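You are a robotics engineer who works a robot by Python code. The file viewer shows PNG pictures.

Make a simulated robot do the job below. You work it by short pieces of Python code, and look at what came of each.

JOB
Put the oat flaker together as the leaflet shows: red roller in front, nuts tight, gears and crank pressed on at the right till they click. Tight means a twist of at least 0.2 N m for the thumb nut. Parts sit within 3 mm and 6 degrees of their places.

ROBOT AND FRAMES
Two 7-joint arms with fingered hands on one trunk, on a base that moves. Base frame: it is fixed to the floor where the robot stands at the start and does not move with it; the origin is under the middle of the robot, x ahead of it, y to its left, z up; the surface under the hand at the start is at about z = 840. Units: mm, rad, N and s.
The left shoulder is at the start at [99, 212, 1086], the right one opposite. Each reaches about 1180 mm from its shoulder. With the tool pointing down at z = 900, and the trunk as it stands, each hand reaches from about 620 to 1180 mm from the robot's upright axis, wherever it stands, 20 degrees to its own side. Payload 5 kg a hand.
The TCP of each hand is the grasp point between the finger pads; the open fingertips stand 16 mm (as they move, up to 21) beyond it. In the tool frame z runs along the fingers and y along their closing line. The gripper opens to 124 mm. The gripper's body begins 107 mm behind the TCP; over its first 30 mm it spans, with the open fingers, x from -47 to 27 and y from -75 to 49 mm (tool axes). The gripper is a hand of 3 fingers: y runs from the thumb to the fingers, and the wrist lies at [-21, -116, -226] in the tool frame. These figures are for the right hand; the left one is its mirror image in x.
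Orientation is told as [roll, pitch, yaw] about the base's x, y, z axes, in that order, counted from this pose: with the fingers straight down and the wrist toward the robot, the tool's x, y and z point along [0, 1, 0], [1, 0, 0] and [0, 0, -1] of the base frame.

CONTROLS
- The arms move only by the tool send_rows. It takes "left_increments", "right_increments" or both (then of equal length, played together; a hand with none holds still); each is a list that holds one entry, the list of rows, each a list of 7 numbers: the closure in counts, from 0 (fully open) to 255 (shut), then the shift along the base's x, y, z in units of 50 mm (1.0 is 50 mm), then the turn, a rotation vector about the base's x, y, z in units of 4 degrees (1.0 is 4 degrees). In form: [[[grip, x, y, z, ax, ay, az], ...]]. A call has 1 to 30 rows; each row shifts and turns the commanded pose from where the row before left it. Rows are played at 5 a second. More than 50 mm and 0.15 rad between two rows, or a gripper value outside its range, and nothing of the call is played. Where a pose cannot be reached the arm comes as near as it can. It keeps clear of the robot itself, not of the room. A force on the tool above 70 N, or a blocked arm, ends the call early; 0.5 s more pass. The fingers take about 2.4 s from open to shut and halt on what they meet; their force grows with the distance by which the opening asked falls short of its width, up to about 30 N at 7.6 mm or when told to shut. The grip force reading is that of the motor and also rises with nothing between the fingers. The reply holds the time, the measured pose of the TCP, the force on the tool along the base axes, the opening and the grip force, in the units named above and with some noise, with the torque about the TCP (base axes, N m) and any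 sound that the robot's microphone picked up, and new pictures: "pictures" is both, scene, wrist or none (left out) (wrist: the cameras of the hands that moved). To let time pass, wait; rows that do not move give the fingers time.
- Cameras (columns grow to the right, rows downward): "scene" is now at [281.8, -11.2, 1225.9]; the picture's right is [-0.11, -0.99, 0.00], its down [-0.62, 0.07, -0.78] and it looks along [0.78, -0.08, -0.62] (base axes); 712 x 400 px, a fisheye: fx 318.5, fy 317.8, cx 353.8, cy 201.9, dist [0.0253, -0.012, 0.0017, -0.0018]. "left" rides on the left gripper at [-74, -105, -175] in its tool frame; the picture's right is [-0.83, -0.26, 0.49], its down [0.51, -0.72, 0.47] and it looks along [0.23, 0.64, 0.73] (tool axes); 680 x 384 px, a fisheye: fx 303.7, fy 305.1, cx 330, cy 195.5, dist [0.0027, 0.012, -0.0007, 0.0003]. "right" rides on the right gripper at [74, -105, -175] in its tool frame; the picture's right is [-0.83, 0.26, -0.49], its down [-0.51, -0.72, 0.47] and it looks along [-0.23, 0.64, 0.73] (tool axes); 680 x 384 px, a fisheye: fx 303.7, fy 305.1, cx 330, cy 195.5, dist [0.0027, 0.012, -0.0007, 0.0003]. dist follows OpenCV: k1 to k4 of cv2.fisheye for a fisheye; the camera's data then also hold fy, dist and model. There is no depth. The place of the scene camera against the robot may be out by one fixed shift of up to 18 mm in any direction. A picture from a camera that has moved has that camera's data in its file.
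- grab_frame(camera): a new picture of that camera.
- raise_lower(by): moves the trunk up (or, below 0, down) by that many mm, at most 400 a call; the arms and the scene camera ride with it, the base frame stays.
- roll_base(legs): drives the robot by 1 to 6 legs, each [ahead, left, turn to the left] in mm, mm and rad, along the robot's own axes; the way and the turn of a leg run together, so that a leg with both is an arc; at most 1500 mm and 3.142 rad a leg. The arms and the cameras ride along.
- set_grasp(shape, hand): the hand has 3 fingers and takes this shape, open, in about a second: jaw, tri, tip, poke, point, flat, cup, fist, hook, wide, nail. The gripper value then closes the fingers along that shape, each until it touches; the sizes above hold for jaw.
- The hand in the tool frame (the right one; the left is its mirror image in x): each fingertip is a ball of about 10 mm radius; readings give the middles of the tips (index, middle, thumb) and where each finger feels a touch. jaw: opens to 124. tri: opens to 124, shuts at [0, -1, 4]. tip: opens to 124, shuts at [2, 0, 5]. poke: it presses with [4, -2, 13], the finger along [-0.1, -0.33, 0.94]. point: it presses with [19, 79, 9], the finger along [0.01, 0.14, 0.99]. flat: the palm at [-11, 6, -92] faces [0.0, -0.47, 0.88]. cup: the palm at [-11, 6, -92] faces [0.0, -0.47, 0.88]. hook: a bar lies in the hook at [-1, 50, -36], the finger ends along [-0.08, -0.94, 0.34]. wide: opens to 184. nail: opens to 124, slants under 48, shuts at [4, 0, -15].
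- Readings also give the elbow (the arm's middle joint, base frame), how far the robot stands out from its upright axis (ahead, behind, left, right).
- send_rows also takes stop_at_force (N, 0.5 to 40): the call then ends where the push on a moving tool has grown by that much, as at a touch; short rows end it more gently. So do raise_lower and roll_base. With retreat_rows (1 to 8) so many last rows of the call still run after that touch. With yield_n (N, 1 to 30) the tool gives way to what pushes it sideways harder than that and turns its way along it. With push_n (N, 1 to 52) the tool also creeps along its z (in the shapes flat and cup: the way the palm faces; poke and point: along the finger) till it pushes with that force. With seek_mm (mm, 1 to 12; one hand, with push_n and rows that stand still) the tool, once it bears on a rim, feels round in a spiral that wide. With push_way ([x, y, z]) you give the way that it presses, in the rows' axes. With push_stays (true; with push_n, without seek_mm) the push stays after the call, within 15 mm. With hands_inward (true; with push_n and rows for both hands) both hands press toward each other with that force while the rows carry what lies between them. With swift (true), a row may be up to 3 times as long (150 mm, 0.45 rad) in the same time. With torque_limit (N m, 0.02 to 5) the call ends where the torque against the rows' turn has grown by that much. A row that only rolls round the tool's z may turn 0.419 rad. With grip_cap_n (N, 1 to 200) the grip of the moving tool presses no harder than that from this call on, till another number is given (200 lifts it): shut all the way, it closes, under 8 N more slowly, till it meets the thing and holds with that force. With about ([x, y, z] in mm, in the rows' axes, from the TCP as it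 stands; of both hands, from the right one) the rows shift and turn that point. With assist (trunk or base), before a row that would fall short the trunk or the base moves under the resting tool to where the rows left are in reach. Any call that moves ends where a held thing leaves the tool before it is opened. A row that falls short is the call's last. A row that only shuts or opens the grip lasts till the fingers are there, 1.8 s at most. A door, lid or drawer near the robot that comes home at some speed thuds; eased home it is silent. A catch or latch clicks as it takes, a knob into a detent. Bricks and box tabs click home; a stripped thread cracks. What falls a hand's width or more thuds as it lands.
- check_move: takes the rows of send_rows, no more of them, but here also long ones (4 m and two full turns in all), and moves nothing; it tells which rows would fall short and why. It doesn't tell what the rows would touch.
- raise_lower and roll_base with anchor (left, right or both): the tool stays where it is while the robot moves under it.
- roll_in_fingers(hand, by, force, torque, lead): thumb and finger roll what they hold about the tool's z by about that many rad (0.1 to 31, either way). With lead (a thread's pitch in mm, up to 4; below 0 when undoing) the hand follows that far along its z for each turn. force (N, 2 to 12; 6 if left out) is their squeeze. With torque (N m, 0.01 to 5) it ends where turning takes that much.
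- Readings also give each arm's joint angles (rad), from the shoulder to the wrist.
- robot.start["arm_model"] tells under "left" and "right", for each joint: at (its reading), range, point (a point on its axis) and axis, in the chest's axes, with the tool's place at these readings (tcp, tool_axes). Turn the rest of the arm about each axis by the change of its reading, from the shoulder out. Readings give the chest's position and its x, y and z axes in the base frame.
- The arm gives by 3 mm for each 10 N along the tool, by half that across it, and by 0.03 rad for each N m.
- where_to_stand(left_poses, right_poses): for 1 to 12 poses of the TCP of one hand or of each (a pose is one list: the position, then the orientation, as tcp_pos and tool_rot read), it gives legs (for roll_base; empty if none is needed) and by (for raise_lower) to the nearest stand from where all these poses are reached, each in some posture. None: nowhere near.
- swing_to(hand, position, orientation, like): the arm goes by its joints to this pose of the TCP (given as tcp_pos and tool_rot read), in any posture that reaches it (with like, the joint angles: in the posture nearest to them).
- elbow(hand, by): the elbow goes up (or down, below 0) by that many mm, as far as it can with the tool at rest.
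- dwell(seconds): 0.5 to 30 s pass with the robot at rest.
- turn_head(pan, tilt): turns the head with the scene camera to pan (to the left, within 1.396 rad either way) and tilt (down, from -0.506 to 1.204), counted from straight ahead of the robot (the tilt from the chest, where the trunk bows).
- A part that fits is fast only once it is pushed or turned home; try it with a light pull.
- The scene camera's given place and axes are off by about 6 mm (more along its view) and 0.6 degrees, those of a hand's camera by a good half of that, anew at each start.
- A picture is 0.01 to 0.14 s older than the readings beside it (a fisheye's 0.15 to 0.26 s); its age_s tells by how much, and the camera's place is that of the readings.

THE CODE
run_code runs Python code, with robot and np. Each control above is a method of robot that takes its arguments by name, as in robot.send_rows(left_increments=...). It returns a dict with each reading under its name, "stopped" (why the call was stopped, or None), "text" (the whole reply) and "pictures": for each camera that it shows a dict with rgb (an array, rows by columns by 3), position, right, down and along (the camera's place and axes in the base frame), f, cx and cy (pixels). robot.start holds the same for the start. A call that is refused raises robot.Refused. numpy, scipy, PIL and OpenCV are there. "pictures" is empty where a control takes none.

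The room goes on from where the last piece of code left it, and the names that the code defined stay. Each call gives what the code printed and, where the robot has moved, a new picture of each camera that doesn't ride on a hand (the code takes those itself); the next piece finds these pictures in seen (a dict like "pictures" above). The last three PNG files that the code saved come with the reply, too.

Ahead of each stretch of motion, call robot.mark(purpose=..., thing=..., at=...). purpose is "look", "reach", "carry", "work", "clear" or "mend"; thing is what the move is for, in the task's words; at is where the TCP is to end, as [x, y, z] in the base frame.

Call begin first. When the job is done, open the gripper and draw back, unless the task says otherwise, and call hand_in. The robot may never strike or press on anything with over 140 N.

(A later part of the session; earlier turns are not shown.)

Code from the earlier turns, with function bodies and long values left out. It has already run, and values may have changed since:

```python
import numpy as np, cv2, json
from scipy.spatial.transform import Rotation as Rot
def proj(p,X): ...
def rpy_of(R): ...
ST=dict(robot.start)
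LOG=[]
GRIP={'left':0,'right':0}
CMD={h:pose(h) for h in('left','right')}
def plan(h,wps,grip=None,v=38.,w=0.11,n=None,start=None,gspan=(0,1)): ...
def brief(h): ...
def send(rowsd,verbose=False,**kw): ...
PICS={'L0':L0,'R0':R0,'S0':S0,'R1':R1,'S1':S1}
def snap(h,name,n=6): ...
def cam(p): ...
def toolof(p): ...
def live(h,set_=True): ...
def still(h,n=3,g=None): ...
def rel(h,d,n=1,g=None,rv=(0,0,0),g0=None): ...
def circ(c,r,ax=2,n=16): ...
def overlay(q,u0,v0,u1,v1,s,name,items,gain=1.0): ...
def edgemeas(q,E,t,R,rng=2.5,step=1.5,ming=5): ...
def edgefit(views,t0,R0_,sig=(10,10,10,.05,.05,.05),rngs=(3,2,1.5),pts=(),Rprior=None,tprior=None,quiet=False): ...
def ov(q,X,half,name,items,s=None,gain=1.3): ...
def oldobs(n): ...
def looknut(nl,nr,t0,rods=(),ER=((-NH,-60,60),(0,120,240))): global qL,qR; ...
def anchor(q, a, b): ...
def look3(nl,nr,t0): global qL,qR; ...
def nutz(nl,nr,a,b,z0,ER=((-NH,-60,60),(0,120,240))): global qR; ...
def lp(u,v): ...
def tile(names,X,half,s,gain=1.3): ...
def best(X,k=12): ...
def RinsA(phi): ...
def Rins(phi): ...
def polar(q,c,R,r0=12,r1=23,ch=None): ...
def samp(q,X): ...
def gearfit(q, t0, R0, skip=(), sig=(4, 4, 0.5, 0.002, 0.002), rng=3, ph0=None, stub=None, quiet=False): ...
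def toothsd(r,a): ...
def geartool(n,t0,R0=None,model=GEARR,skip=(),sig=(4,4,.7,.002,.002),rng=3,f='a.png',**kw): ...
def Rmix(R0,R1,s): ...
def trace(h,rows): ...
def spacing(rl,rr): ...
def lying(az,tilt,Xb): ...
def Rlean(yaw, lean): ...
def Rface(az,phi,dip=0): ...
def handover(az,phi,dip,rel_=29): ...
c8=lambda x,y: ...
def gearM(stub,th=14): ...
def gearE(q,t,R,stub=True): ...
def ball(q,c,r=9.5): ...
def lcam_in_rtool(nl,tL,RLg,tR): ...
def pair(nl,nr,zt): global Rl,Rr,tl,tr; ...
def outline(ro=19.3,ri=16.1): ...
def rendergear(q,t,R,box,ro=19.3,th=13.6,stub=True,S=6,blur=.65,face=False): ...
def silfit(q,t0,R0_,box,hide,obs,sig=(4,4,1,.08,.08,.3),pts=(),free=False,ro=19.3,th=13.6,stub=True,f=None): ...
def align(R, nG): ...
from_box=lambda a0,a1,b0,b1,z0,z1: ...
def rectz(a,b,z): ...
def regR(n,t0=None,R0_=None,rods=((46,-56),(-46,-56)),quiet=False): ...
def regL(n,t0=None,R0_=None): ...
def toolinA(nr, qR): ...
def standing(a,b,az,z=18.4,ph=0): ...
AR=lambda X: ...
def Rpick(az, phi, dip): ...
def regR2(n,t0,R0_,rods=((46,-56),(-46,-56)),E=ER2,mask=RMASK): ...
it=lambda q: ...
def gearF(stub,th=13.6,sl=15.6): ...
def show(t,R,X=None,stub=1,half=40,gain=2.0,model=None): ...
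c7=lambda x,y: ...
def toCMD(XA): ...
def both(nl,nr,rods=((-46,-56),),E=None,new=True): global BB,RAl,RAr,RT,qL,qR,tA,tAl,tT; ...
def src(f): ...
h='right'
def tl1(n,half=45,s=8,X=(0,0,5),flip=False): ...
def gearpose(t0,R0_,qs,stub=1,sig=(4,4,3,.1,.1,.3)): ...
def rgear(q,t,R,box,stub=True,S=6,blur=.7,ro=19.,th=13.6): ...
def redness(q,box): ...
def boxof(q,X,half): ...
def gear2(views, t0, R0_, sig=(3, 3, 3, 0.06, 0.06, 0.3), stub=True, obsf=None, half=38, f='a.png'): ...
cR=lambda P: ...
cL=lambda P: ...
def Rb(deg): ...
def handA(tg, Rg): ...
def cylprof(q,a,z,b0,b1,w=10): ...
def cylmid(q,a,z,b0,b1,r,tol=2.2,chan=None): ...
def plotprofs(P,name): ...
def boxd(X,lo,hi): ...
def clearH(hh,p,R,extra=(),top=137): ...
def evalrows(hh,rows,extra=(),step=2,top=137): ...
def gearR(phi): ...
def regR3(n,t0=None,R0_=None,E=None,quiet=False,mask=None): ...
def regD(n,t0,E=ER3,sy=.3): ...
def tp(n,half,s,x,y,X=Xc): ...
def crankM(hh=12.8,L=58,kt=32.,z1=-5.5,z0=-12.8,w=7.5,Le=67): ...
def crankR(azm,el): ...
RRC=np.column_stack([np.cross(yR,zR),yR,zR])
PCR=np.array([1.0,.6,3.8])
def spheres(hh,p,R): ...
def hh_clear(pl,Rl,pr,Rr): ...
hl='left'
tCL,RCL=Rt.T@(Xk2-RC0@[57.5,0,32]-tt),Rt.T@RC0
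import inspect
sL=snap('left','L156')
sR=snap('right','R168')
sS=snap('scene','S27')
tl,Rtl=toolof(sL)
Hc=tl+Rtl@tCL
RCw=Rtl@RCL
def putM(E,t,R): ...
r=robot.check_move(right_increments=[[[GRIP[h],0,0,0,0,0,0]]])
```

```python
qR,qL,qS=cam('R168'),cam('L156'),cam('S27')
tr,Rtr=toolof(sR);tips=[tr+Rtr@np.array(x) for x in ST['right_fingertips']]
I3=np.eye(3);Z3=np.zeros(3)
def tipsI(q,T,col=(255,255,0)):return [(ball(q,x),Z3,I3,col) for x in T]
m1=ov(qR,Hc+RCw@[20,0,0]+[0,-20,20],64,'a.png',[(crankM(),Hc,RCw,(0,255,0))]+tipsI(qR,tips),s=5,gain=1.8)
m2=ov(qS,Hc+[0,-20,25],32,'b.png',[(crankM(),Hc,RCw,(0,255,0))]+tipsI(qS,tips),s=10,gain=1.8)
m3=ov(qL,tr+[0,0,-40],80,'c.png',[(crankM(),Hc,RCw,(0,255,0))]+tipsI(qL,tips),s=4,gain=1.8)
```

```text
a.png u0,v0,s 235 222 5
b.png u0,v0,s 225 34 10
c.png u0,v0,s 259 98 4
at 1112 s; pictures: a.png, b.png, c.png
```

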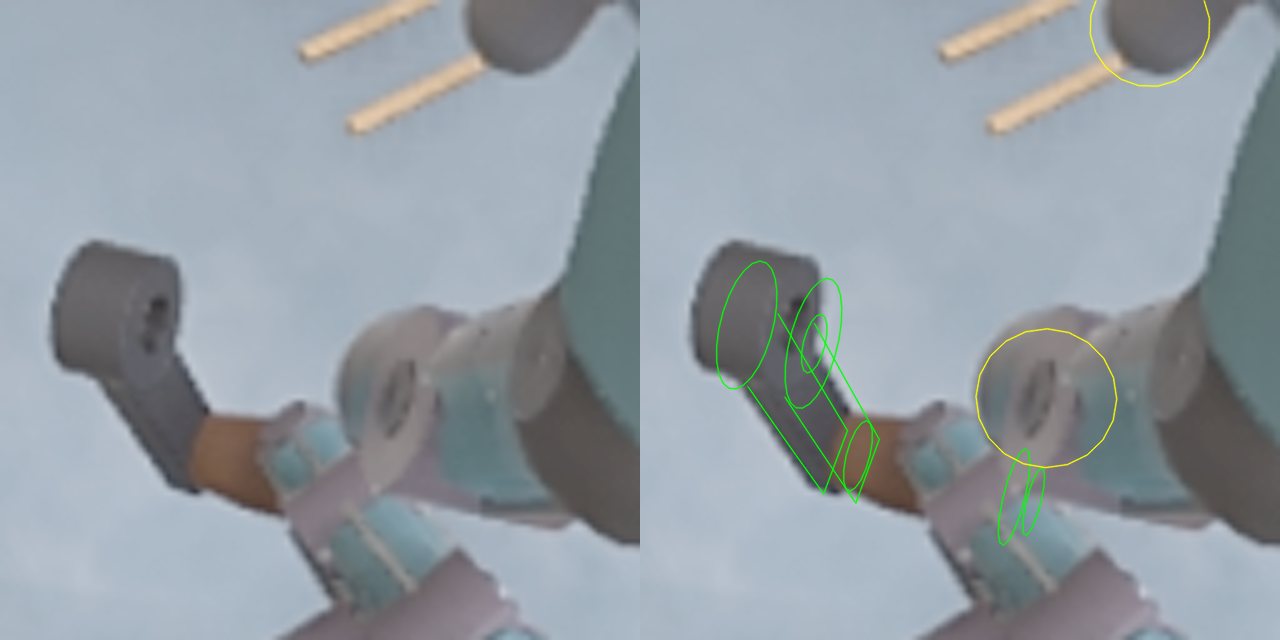

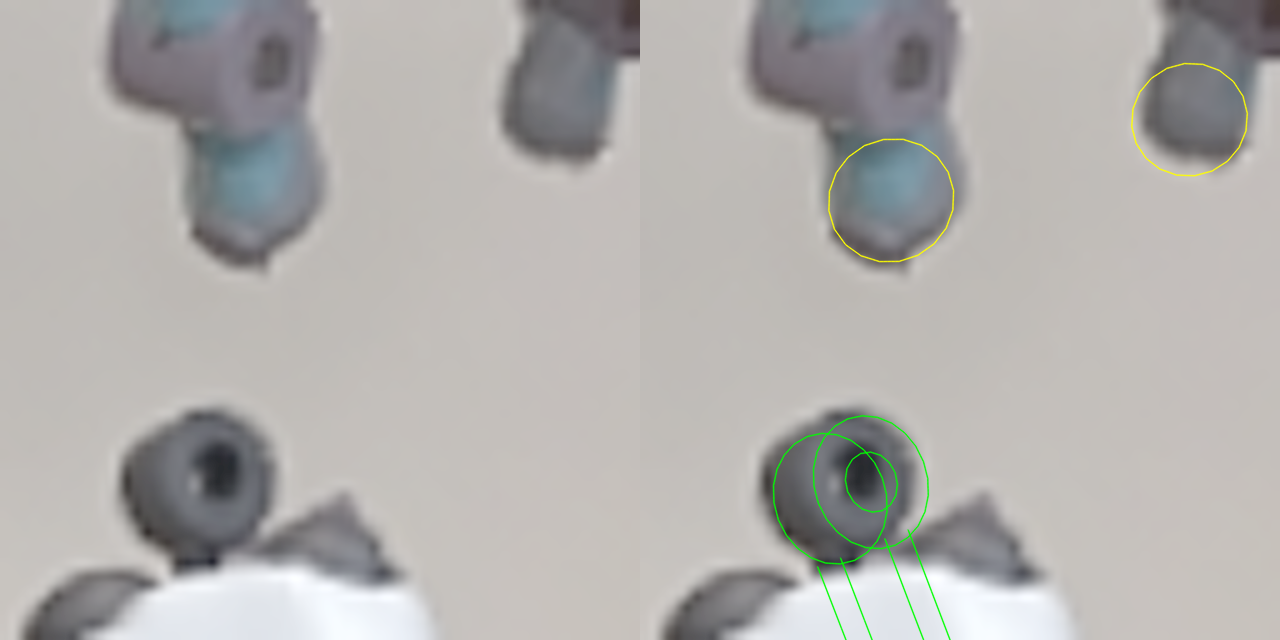

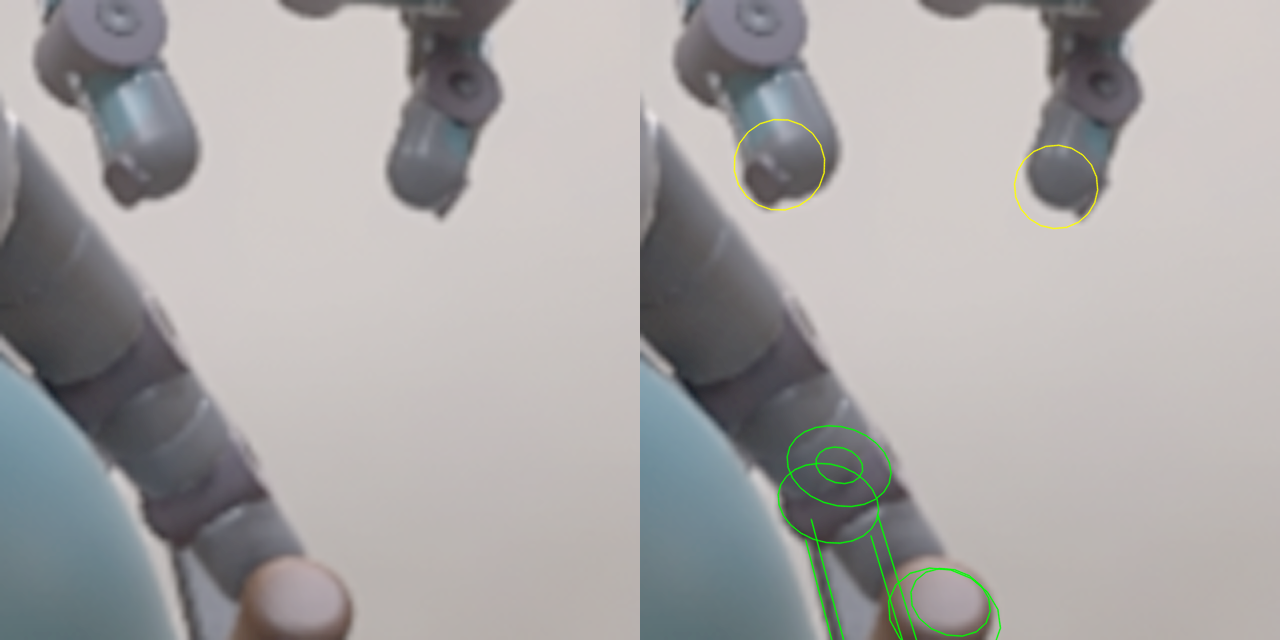

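```python
def cylsil(q,t,R,c,r,z0,z1,n=32,keep=lambda p:True,face=True):
    cp=R.T@(q['position']-t)-np.array([c[0],c[1],0]);az=np.arctan2(cp[1],cp[0]);d=np.hypot(cp[0],cp[1]);hf=np.arccos(min(1,r/d));E=[]
    P=lambda a,z:np.array([c[0]+r*np.cos(a),c[1]+r*np.sin(a),z])
    zn,zf=(z1,z0) if cp[2]>z1 else (z0,z1)
    aa=np.linspace(az-hf,az+hf,n//2+1);ab=np.linspace(az+hf,az-hf+2*np.pi,n//2+1)
    E+=[(P(a,zf),P(b,zf)) for a,b in zip(aa[:-1],aa[1:])]+[(P(a,zn),P(b,zn)) for a,b in zip(ab[:-1],ab[1:])]
    if face:E+=[(P(a,zn),P(b,zn)) for a,b in zip(aa[:-1],aa[1:])]
    E+=[(P(az-hf,z0),P(az-hf,z1)),(P(az+hf,z0),P(az+hf,z1))]
    return [e for e in E if keep((e[0]+e[1])/2)]
t_,R_=Hc+np.array([4,3,2.]),RCw.copy()
nk=lambda p:not(p[0]>6 and abs(p[1])<9)
for it in range(3):
    ER=cylsil(qR,t_,R_,(0,0),11.5,-12.8,0,keep=nk,face=False)+[((14,-7.5,-12.8),(64,-7.5,-12.8)) if 0 else ((14,7.5,-5.5),(40,7.5,-5.5)),((14,-7.5,-12.8),(64,-7.5,-12.8))]
    ES=cylsil(qS,t_,R_,(0,0),11.5,-12.8,0,keep=nk,face=False)
    t_,R_=edgefit([(qR,ER),(qS,ES)],t_,R_,sig=(8,8,8,.06,.06,.06),rngs=(3,2,1.5),Rprior=RCw,tprior=Hc)
print(t_-Hc,np.degrees(Rot.from_matrix(RCw.T@R_).as_rotvec()))
m1=ov(qR,t_+RCw@[20,0,0],40,'a.png',[(crankM(),t_,R_,(0,255,0)),(ER,t_,R_,(255,0,0))],s=8,gain=1.8)
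m2=ov(qS,t_,20,'b.png',[(crankM(),t_,R_,(0,255,0)),(ES,t_,R_,(255,0,0))],s=15,gain=1.8)
m3=ov(qL,t_+RCw@[50,0,10],40,'c.png',[(crankM(),t_,R_,(0,255,0))],s=8,gain=1.8)
```

```text
efit t [ 804.8  114.5 1069.8] eul [  -1.51   68.86 -131.96] sd [0.43 0.26 0.68] [0.78 2.56 2.15] n 89 med 0.14
efit t [ 804.8  114.5 1069.8] eul [  -1.53   68.84 -131.98] sd [0.43 0.26 0.66] [0.78 2.57 2.15] n 89 med 0.14
efit t [ 804.8  114.5 1069.8] eul [  -1.53   68.84 -131.98] sd [0.43 0.26 0.66] [0.78 2.57 2.15] n 89 med 0.14
[4.63906693 3.10275114 0.71118537] [ 0.38457733 -1.43639461 -0.92161123]
a.png u0,v0,s 230 256 8
b.png u0,v0,s 226 61 15
c.png u0,v0,s 285 216 8
at 1112 s; pictures: a.png, b.png, c.png
```

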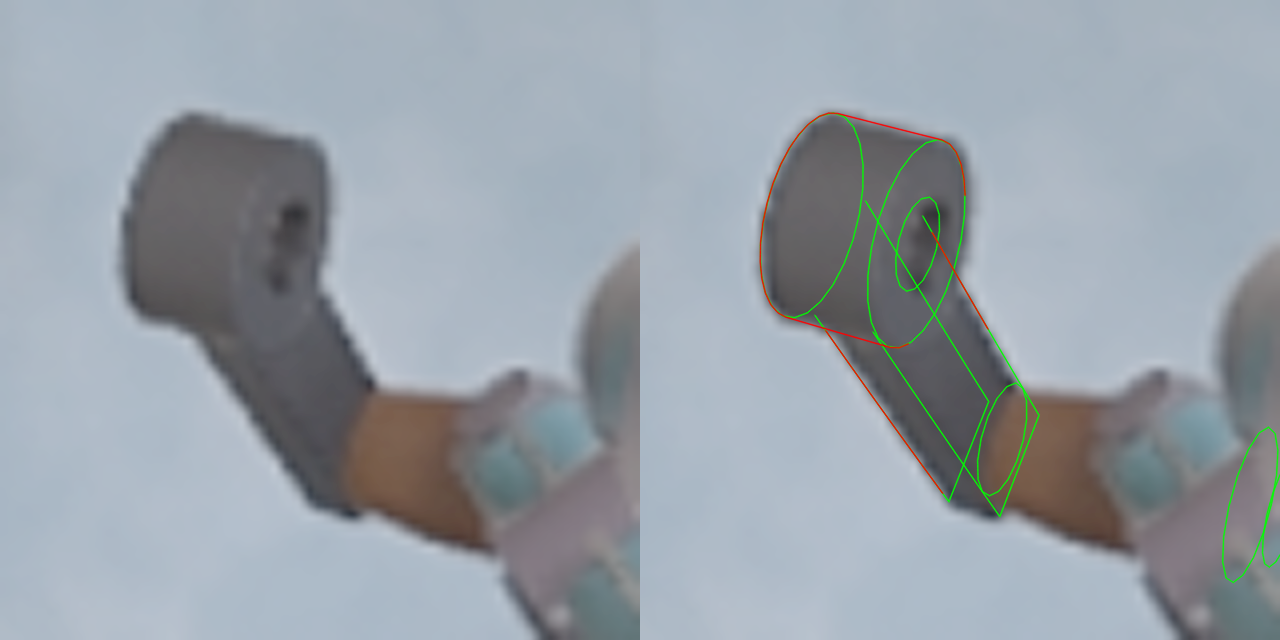

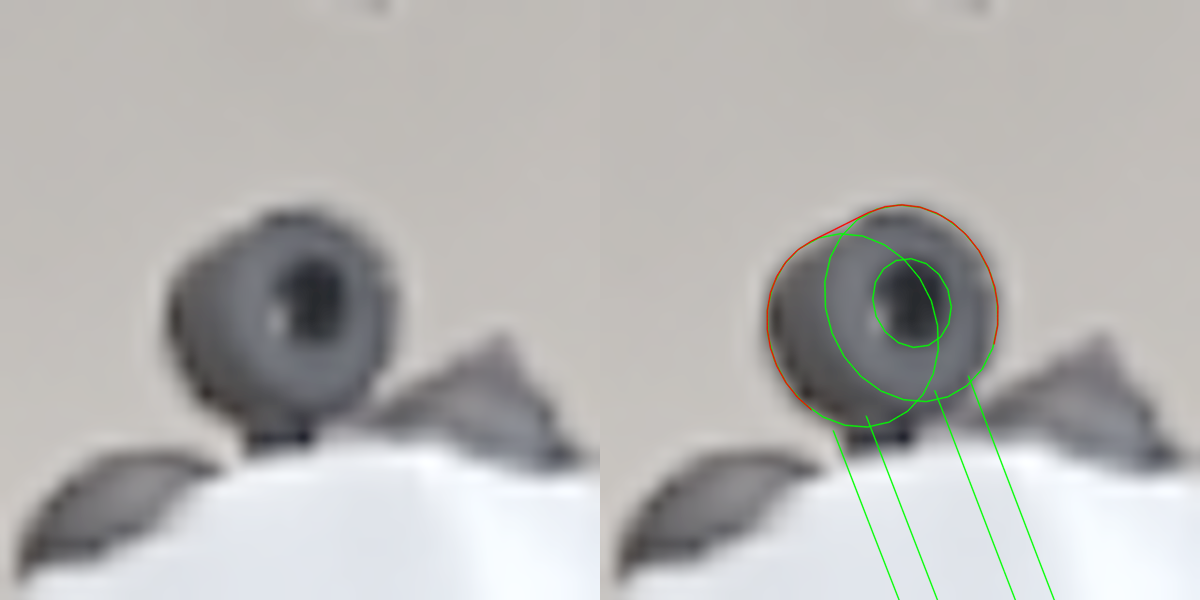

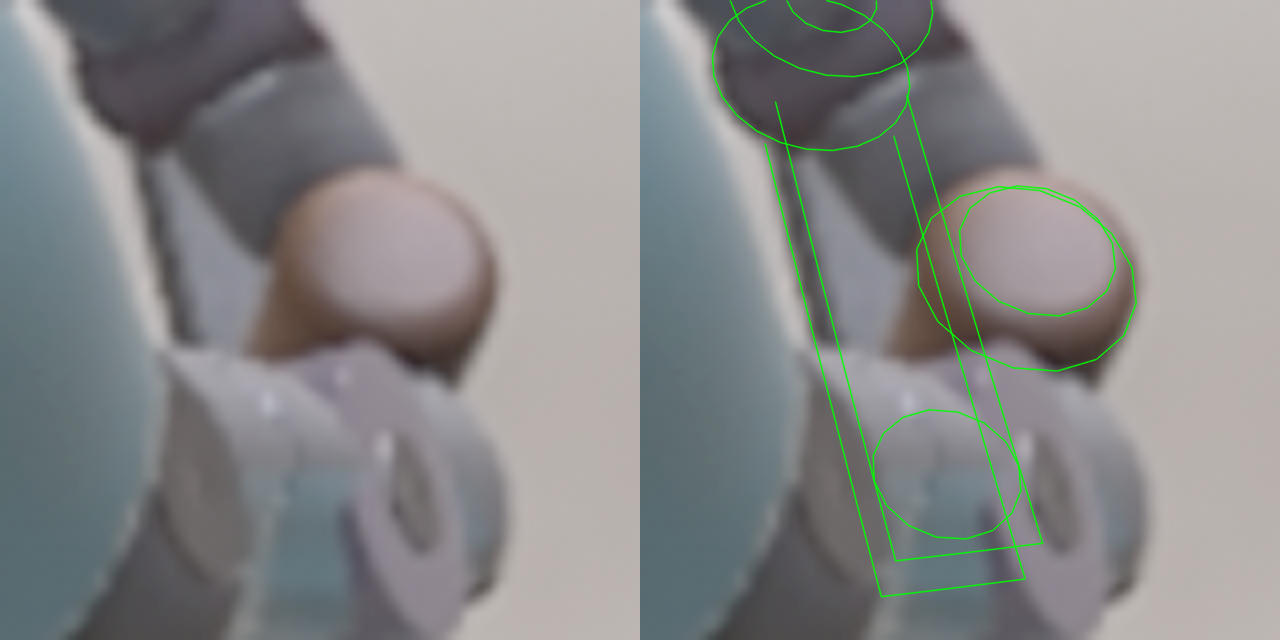

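```python
HCm,RCm=t_.copy(),Rmix(RCw,R_,.7)
pRC=np.array([0,0,-4.3])-RRC@PCR
pr,Rr=HCm+RCm@pRC,RCm@RRC
print(pr,np.degrees(rpy_of(Rr)))
wps=[(pr-22*Rr[:,2],Rr),(pr,Rr)]
rows=plan(h,wps,grip=172,v=14,w=.05)
for i,(p,R) in enumerate(trace(h,rows)):
    T=[RCm.T@(p+R@np.array(x)-HCm) for x in ST['right_fingertips']]
    print(i,p.round(),hh_clear(*CMD[hl],p,R)[0],np.round(T[0]),np.round(T[2]))
```

```text
[ 805.69249382  116.50703056 1071.6946302 ] [ 14.28131401   0.33662858 -40.34118621]
0 [ 795.   77. 1125.] 31 [-36.  47.  49.] [-36. -17.  51.]
1 [ 796.   86. 1121.] 31 [-34.  43.  40.] [-35. -22.  42.]
2 [ 798.   97. 1113.] 32 [-31.  37.  28.] [-32. -28.  31.]
3 [ 800.  106. 1105.] 34 [-26.  33.  18.] [-26. -32.  20.]
4 [ 802.  111. 1095.] 33 [-19.  30.   9.] [-20. -34.  11.]
5 [ 804.  115. 1084.] 31 [-10.  30.   2.] [-11. -35.   4.]
6 [ 805.  116. 1075.] 30 [-2. 30. -3.] [ -3. -35.  -1.]
7 [ 806.  117. 1072.] 28 [ 1. 30. -5.] [  0. -35.  -3.]
at 1112 s; pictures: none, as the robot has not moved
```

```python
robot.mark(purpose='reach',thing='crank',at=pr.round().tolist())
rows=plan(h,wps,grip=176,v=11,w=.05,gspan=(.4,1))
r=send({h:rows})
sR=snap('right','R169');sS=snap('scene','S28');sL=snap('left','L157')
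qR,qL,qS=cam('R169'),cam('L157'),cam('S28')
tr,Rtr=toolof(sR);tips=[tr+Rtr@np.array(x) for x in ST['right_fingertips']]
m1=ov(qR,HCm+RCm@[10,0,0],50,'a.png',[(crankM(),HCm,RCm,(0,255,0))]+tipsI(qR,tips),s=6,gain=1.8)
m2=ov(qS,HCm,32,'b.png',[(crankM(),HCm,RCm,(0,255,0))]+tipsI(qS,tips),s=10,gain=1.8)
m3=ov(qL,HCm,80,'c.png',[(crankM(),HCm,RCm,(0,255,0))]+tipsI(qL,tips),s=4,gain=1.8)
print([np.round(RCm.T@(x-HCm),1) for x in tips]);brief(hl)
```

```text
DEV right [-1.7  0.2 -2.3] 0.003
  >> ["right joints allow a turn about the tool's z of: [1.571, -4.538]"]
right: t=1114.3 pos=[804.0, 116.7, 1069.4] rpy=[14.4, 0.3, -40.2] F=[0.1, -0.2, -0.3] T=[0.01, 0.01, -0.01] open=37.2 gf=0.1
a.png u0,v0,s 285 212 6
b.png u0,v0,s 214 49 10
c.png u0,v0,s 228 135 4
[array([ 4.1, 26.4, -4.8]), array([-38.3,  -6.5,  40.6]), array([  3.2, -32.4,  -4.4])]
left: t=1114.3 pos=[770.8, 84.4, 1020.9] rpy=[-45.3, -70.5, 50.2] F=[0.4, 0.1, -0.3] T=[-0.01, 0.02, 0.03] open=13.1 gf=11.9
at 1114 s; pictures: scene, a.png, b.png, c.png
```

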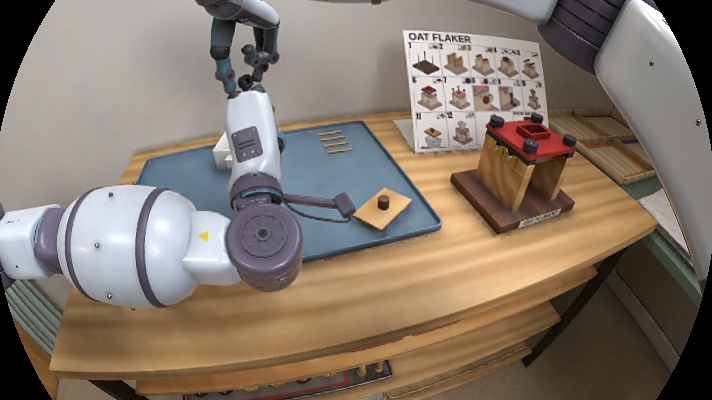

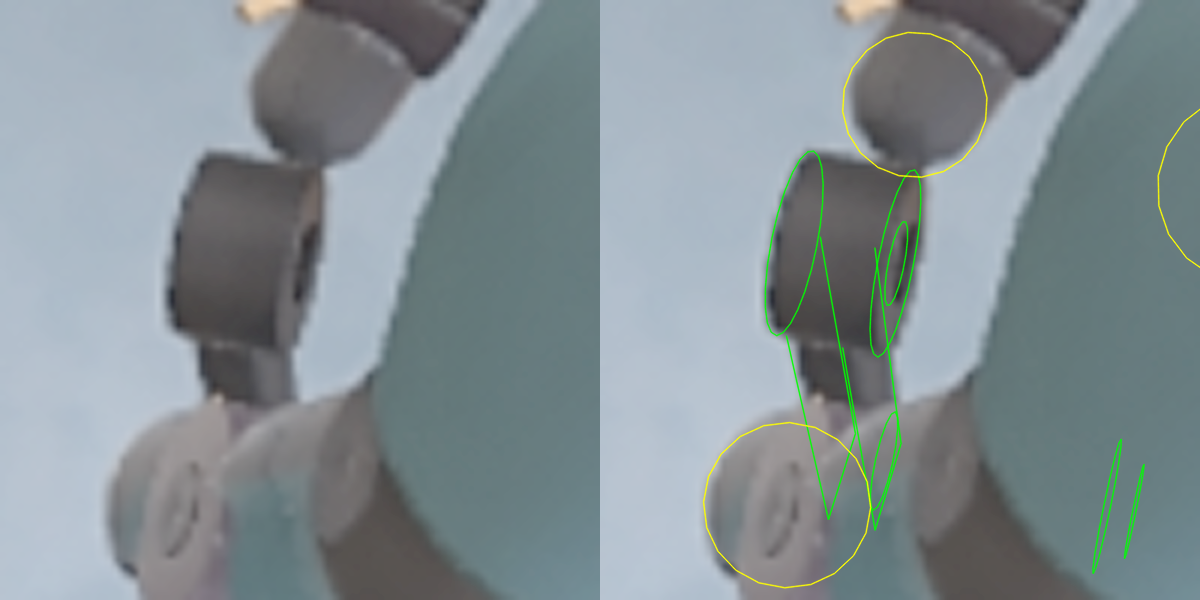

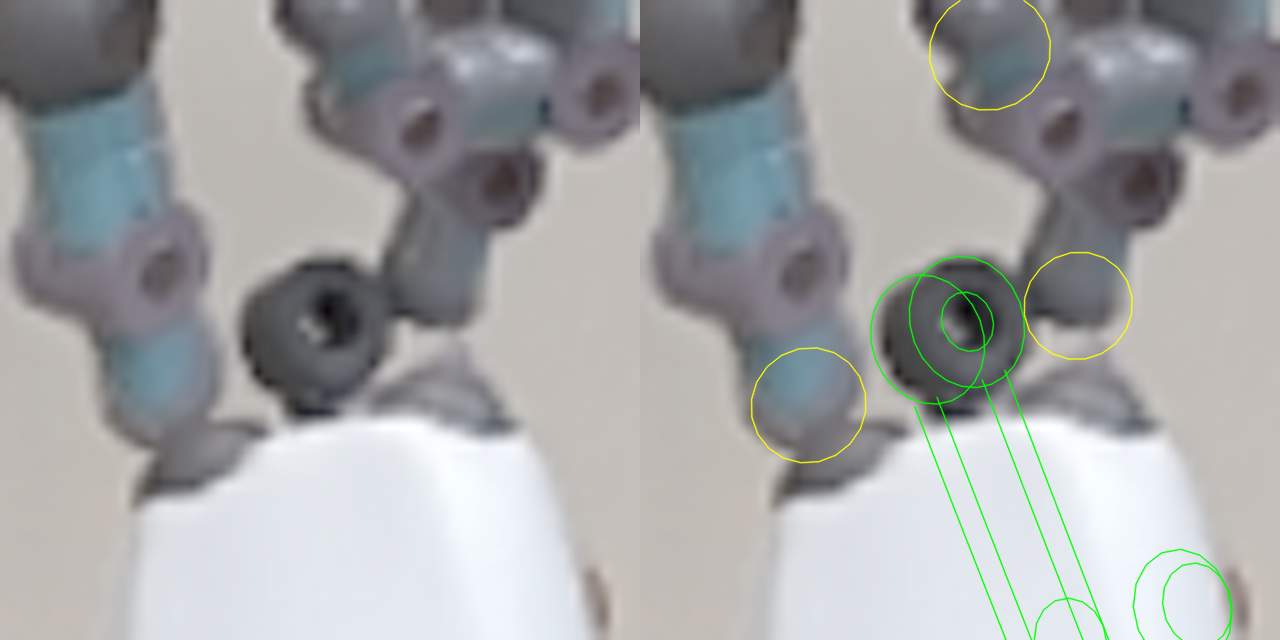

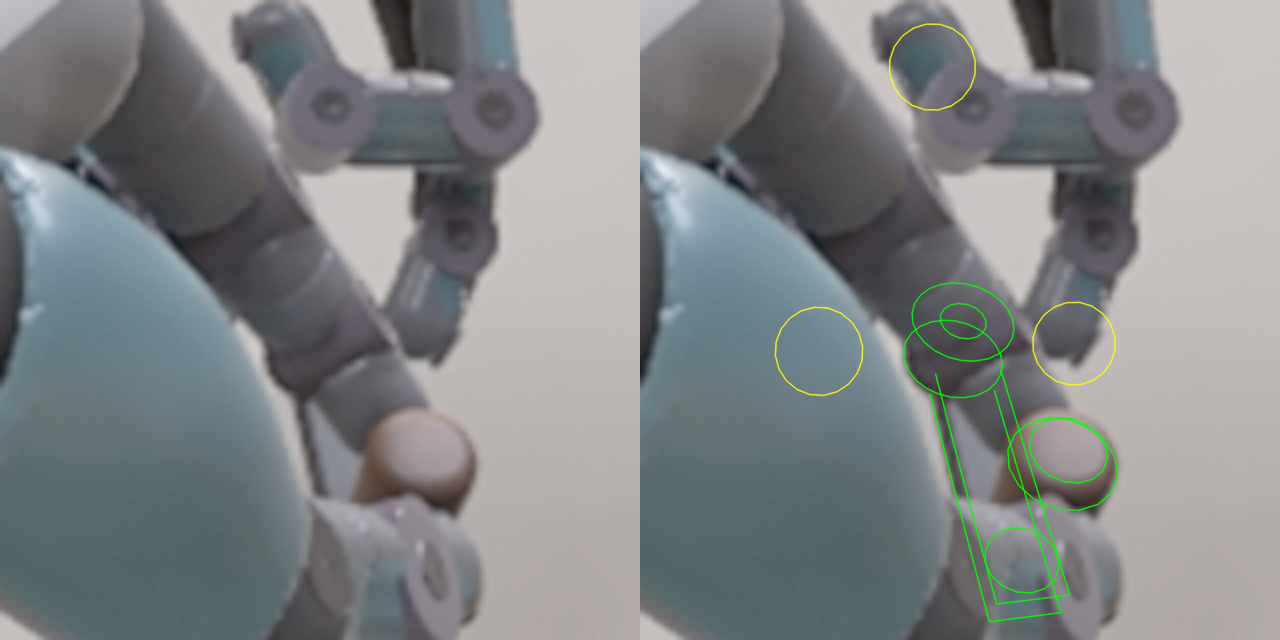

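```python
def shift(a,b,box,rad=6,s=6):
    u0,v0,u1,v1=box
    g=lambda x:cv2.resize(x.astype(np.float32),None,fx=s,fy=s,interpolation=cv2.INTER_CUBIC)
    T=g(a[v0:v1,u0:u1]);return T
def match(a,b,box,c=(0,0),rad=6,s=6):
    u0,v0,u1,v1=box;g=lambda x:cv2.resize(x.astype(np.float32),None,fx=s,fy=s,interpolation=cv2.INTER_CUBIC)
    T=g(a[v0:v1,u0:u1]);U0,V0=max(0,u0+c[0]-rad),max(0,v0+c[1]-rad);S=g(b[V0:v1+c[1]+rad,U0:u1+c[0]+rad])
    m=cv2.matchTemplate(S,T,cv2.TM_CCOEFF_NORMED);_,mx,_,l=cv2.minMaxLoc(m);return np.array([l[0]/s+U0-u0,l[1]/s+V0-v0]).round(2),round(mx,2)
a,b=PICS['S27']['rgb'],PICS['S28']['rgb']
print('leaflet',match(a,b,(410,35,480,100)),'dowels',match(a,b,(315,125,360,160)),'lefthand',match(a,b,(228,100,280,160)),'hub',match(a,b,(237,74,251,90)))
print('thumb',match(a,b,(234,25,259,56),c=(-20,32)),'index',match(a,b,(274,36,289,52),c=(-23,30)))
q1,q2=cam('S27'),cam('S28');print(q1['position'],q2['position'])
for k in(0,2):
    X1=toolof(PICS['R168'])[0]+toolof(PICS['R168'])[1]@np.array(PICS['R168']['st']['right_fingertips'][k]);print(k,proj(q2,tips[k])-proj(q1,X1))
for X in (HCm,np.array([950,-300,1050.]),np.array([1000,-50,850.])):print(proj(q2,X)-proj(q1,X))
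print(ST['right_fingertips'],toolof(sR)[0],[live(h,False)[0].round(1) for i in range(4)])
```

```text
leaflet (array([0., 0.]), 1.0) dowels (array([-0.17,  0.  ]), 0.98) lefthand (array([0.33, 0.17]), 0.99) hub (array([ 0.67, -0.5 ]), 0.97)
thumb (array([-21.17,  35.17]), 0.89) index (array([-23.33,  31.83]), 0.83)
[ 282.71418018   -9.06114879 1219.14016155] [ 282.81456012   -9.06159499 1219.03999111]
0 [-22.13202668  33.61158912]
2 [-19.25598753  35.48393539]
[-0.055694   -0.02701315]
[-0.01500359 -0.01520346]
[-0.03586485 -0.00370092]
[[0.3, 28.8, 4.7], [-12.4, -4.2, -56.1], [0.7, -30.0, 3.7]] [ 803.92676424  117.18647045 1068.67870645] [array([ 803.9,  117.2, 1068.7]), array([ 803.9,  117.2, 1068.7]), array([ 803.9,  117.2, 1068.7]), array([ 803.9,  117.2, 1068.7])]
at 1114 s; pictures: none, as the robot has not moved
```

```python
qS2=dict(qS);qS2['cx']=qS['cx']-1.0;qS2['cy']=qS['cy']-1.4
t_,R_=HCm+RCm@[2,2,0],RCm.copy()
for it in range(3):
    ER=cylsil(qR,t_,R_,(0,0),11.5,-12.8,0,keep=lambda p:not(p[1]>9.5 and p[2]>-5),face=False)
    ES=cylsil(qS2,t_,R_,(0,0),11.5,-12.8,0,keep=lambda p:nk(p) and p[1]<8,face=False)
    t_,R_=edgefit([(qR,ER),(qS2,ES)],t_,R_,sig=(8,8,8,.03,.03,.03),rngs=(2.5,2,1.5),Rprior=RCm,tprior=HCm)
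print(RCm.T@(t_-HCm),np.degrees(Rot.from_matrix(RCm.T@R_).as_rotvec()))
print([np.round(R_.T@(x-t_),1) for x in tips],np.round(R_.T@(tr+Rtr@PCR-t_),1))
m1=ov(qR,t_+RCm@[5,0,0],40,'a.png',[(crankM(),t_,R_,(0,255,0)),(ER,t_,R_,(255,0,0))]+tipsI(qR,tips),s=8,gain=1.8)
m2=ov(qS2,t_,26,'b.png',[(crankM(),t_,R_,(0,255,0)),(ES,t_,R_,(255,0,0))]+tipsI(qS2,tips),s=12,gain=1.8)
```

```text
efit t [ 805.9  112.8 1066.9] eul [-7.0000e-02  6.7320e+01 -1.3116e+02] sd [0.32 0.3  0.58] [1.34 1.49 1.38] n 74 med 0.25
efit t [ 805.9  112.8 1066.9] eul [-7.0000e-02  6.7320e+01 -1.3116e+02] sd [0.32 0.3  0.58] [1.34 1.49 1.38] n 74 med 0.25
efit t [ 805.9  112.8 1066.9] eul [-7.0000e-02  6.7320e+01 -1.3116e+02] sd [0.32 0.3  0.58] [1.34 1.49 1.38] n 74 med 0.25
[ 2.84203783  1.987341   -0.52754304] [ 0.8174977  -1.95724348  0.00874987]
[array([ 1.1, 24.4, -4.7]), array([-39.7,  -7.9,  42.6]), array([  0.3, -34.4,  -3.4])] [ 0.1 -3.8 -4.2]
a.png u0,v0,s 295 219 8
b.png u0,v0,s 221 55 12
at 1114 s; pictures: a.png, b.png
```

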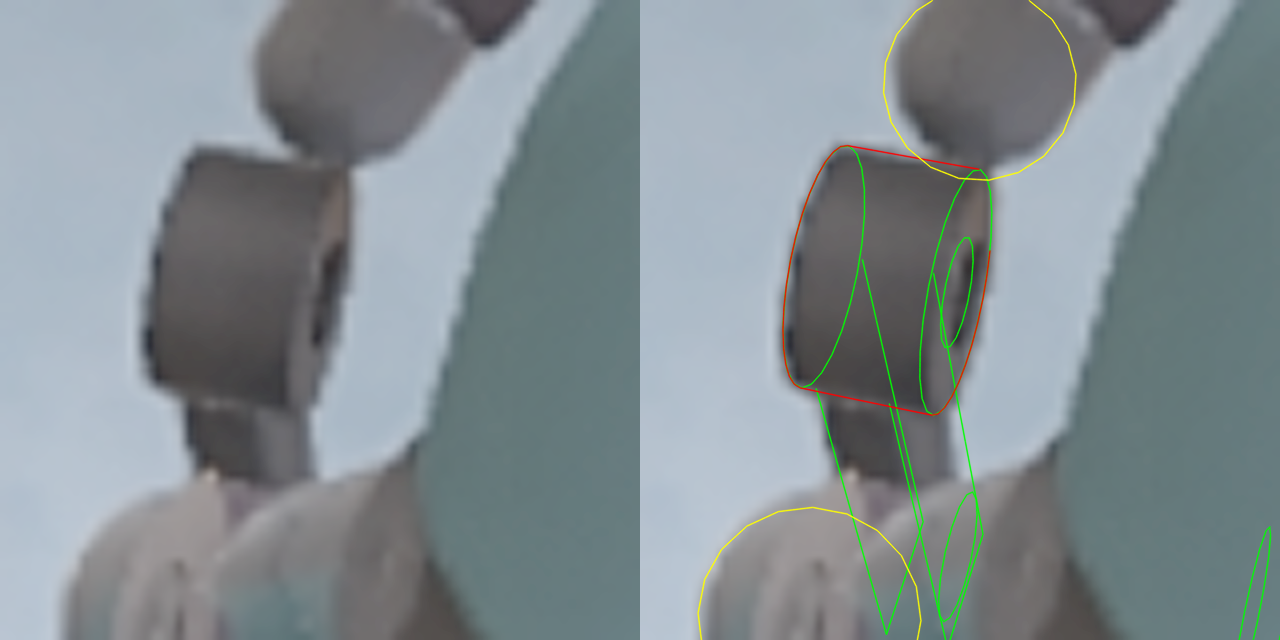

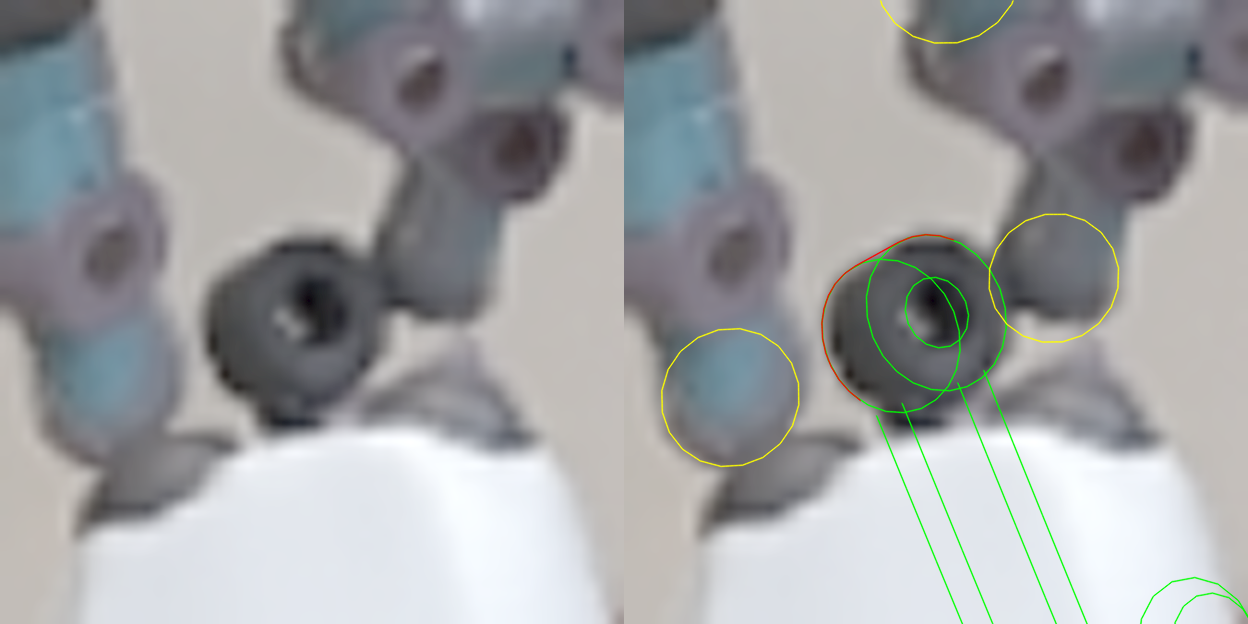

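```python
d=R_@np.array([0.2,3.6,-0.1])
rows=rel(h,d,2,g=190)+still(h,1,g=255)+still(h,3,g=255)
r=send({h:rows},grip_cap_n=12)
print(ST['right_fingertips'],ST.get('right_touch'));brief(hl);print(ST['left_fingertips'],ST.get('left_touch'))
sR=snap('right','R170');sS=snap('scene','S29')
qR,qS=cam('R170'),cam('S29');qS2=dict(qS);qS2['cx']=qS['cx']-1.0;qS2['cy']=qS['cy']-1.4
tr,Rtr=toolof(sR);tips=[tr+Rtr@np.array(x) for x in ST['right_fingertips']]
m1=ov(qR,t_+RCm@[5,0,0],40,'a.png',[(crankM(),t_,R_,(0,255,0))]+tipsI(qR,tips),s=8,gain=1.8)
m2=ov(qS2,t_,26,'b.png',[(crankM(),t_,R_,(0,255,0))]+tipsI(qS2,tips),s=12,gain=1.8)
```

```text
DEV right [-2.5 -0.8 -1.8] 0.003
  >> ["right joints allow a turn about the tool's z of: [1.571, -4.538]"]
right: t=1116.9 pos=[805.9, 113.4, 1069.7] rpy=[14.4, 0.3, -40.2] F=[-0.5, -1.3, -0.7] T=[0.0, 0.0, -0.01] open=20.8 gf=12.1
[[2.1, 18.9, 5.3], [-12.6, -4.1, -69.9], [0.5, -19.1, 3.9]] [[1.6, 12.4, 4.6], None, [1.0, -11.6, 2.4]]
left: t=1116.9 pos=[770.9, 84.5, 1021.0] rpy=[-45.1, -70.5, 50.0] F=[1.0, -0.5, -0.1] T=[-0.02, 0.0, 0.01] open=13.1 gf=11.6
[[-2.0, 17.3, 5.1], [12.1, -3.0, -70.8], [-0.9, -16.5, 3.2]] [[-3.3, 10.9, 6.0], None, [-2.3, -8.4, 5.3]]
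a.png u0,v0,s 293 223 8
b.png u0,v0,s 221 55 12
at 1117 s; pictures: scene, a.png, b.png
```

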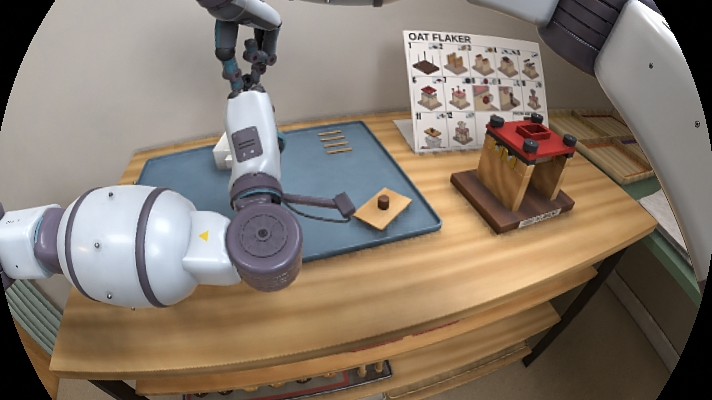

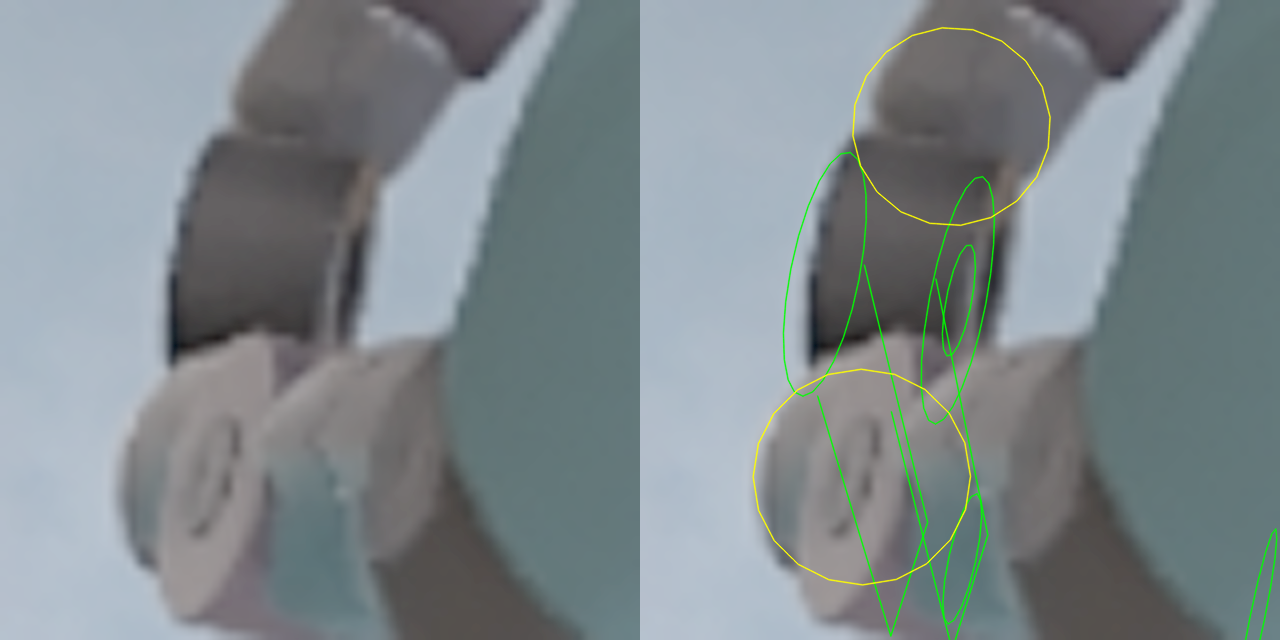

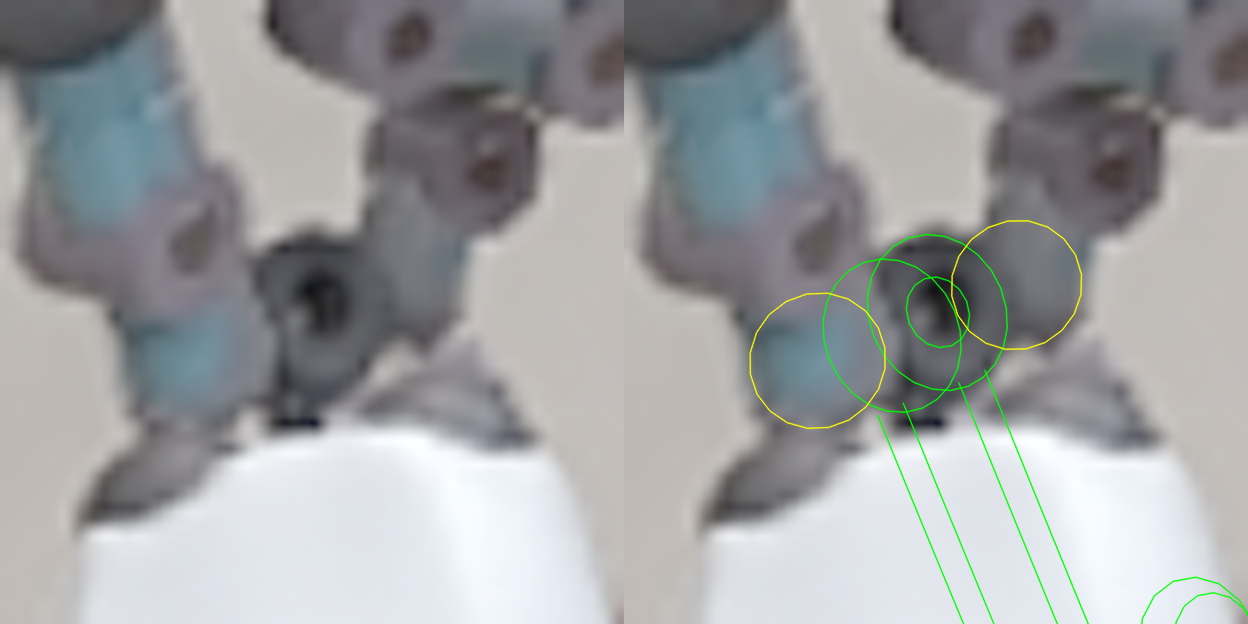

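```python
def fitCrankR(name,t0,R0_,sigs=(2.,2.,2.,.05,.05,.05),arm=False,out='a.png'):
    q=cam(name);tt,Rt=toolof(PICS[name]);t,R=tt+Rt@t0,Rt@R0_;tp,Rp=t.copy(),R.copy()
    for it in range(3):
        E=cylsil(q,t,R,(0,0),11.5,-12.8,0,keep=lambda p:(p[2]<-12 and -5<p[1]) or (p[2]>-1 and -5<p[1]<7) or (p[1]>0 and -12<p[2]<-1 and False),face=True)
        t,R=edgefit([(q,E)],t,R,sig=sigs,rngs=(3,2,1.5),Rprior=Rp,tprior=tp,quiet=it<2)
    ti,Ri=Rt.T@(t-tt),Rt.T@R
    T=[tt+Rt@np.array(x) for x in PICS[name]['st']['right_fingertips']]
    print('hub in tool',ti.round(1),'rot vs nominal',np.degrees(Rot.from_matrix(RRC@Ri).as_rotvec()).round(1),'tips',[np.round(R.T@(T[k]-t),1) for k in(0,2)])
    ov(q,t+R@[10,0,0],45,out,[(crankM(),t,R,(0,255,0)),(E,t,R,(255,0,0))]+[(ball(q,x,8.7),Z3,I3,(255,255,0)) for x in T],s=7,gain=1.8)
    return ti,Ri
R0c=Rtr.T@R_;t0c=np.array([1.3,0.4,4.0])+R0c@[0,0,6.3]
tCR,RCR=fitCrankR('R170',t0c,R0c,sigs=(1.5,1.5,1.5,.03,.03,.03))
```

```text
efit t [ 806.4  111.2 1069.1] eul [-1.2000e-01  6.7310e+01 -1.3115e+02] sd [0.72 0.75 1.29] [1.39 1.55 1.61] n 26 med 0.25
hub in tool [-2.9  1.7 -0.6] rot vs nominal [ 0.8 -2.  -0.2] tips [array([ 1.6, 17.1, -7.7]), array([  1.6, -20.8,  -5.1])]
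a.png u0,v0,s 291 220 7
at 1117 s; pictures: a.png
```

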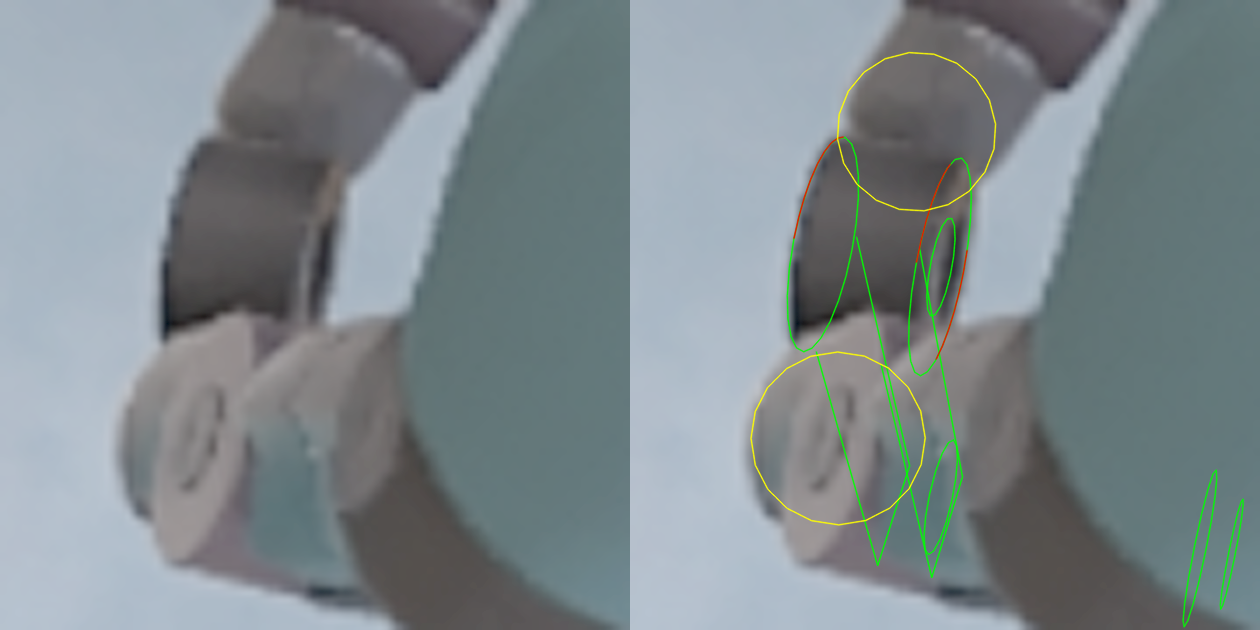

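```python
robot.mark(purpose='clear',thing='crank',at=(CMD[hl][0]-60*CMD[hl][1][:,2]).round().tolist())
r=send({hl:rel(hl,[0,0,0],1,g=186)+still(hl,1,g=186)})
brief(h);print(ST['right_fingertips'],ST.get('right_touch'),ST.get('left_touch'))
sR=snap('right','R171');sS=snap('scene','S30');sL=snap('left','L158')
tCR,RCR=fitCrankR('R171',tCR,RCR,sigs=(1.5,1.5,1.5,.05,.05,.05))
qL=cam('L158');tr,Rtr=toolof(sR)
m3=ov(qL,tr+[0,0,-25],60,'c.png',[(crankM(),tr+Rtr@tCR,Rtr@RCR,(0,255,0))],s=5,gain=1.8)
```

```text
>> ["left joints allow a turn about the tool's z of: [3.316, -1.745]"]
left: t=1118.6 pos=[770.7, 84.5, 1021.0] rpy=[-45.3, -70.4, 50.1] F=[-0.4, -0.6, 0.4] T=[0.02, -0.01, 0.0] open=34.5 gf=0.1
right: t=1118.6 pos=[806.0, 113.4, 1069.9] rpy=[14.5, 0.3, -40.2] F=[-0.1, -0.3, 0.1] T=[0.02, 0.01, 0.01] open=21.2 gf=11.9
[[1.9, 19.2, 5.1], [-13.1, -2.7, -70.4], [1.2, -18.4, 2.9]] [[0.9, 12.9, 4.6], None, [0.9, -10.4, 2.9]] None
efit t [ 806.8  110.8 1069.4] eul [  -0.72   68.87 -131.19] sd [0.69 0.74 1.29] [2.02 2.35 2.38] n 24 med 0.12
hub in tool [-2.9  2.1 -0.8] rot vs nominal [ 0.3 -0.5 -0.2] tips [array([ 1.9, 17. , -7.5]), array([  0.7, -20.6,  -5.4])]
a.png u0,v0,s 291 219 7
c.png u0,v0,s 254 183 5
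at 1119 s; pictures: scene, a.png, c.png
```

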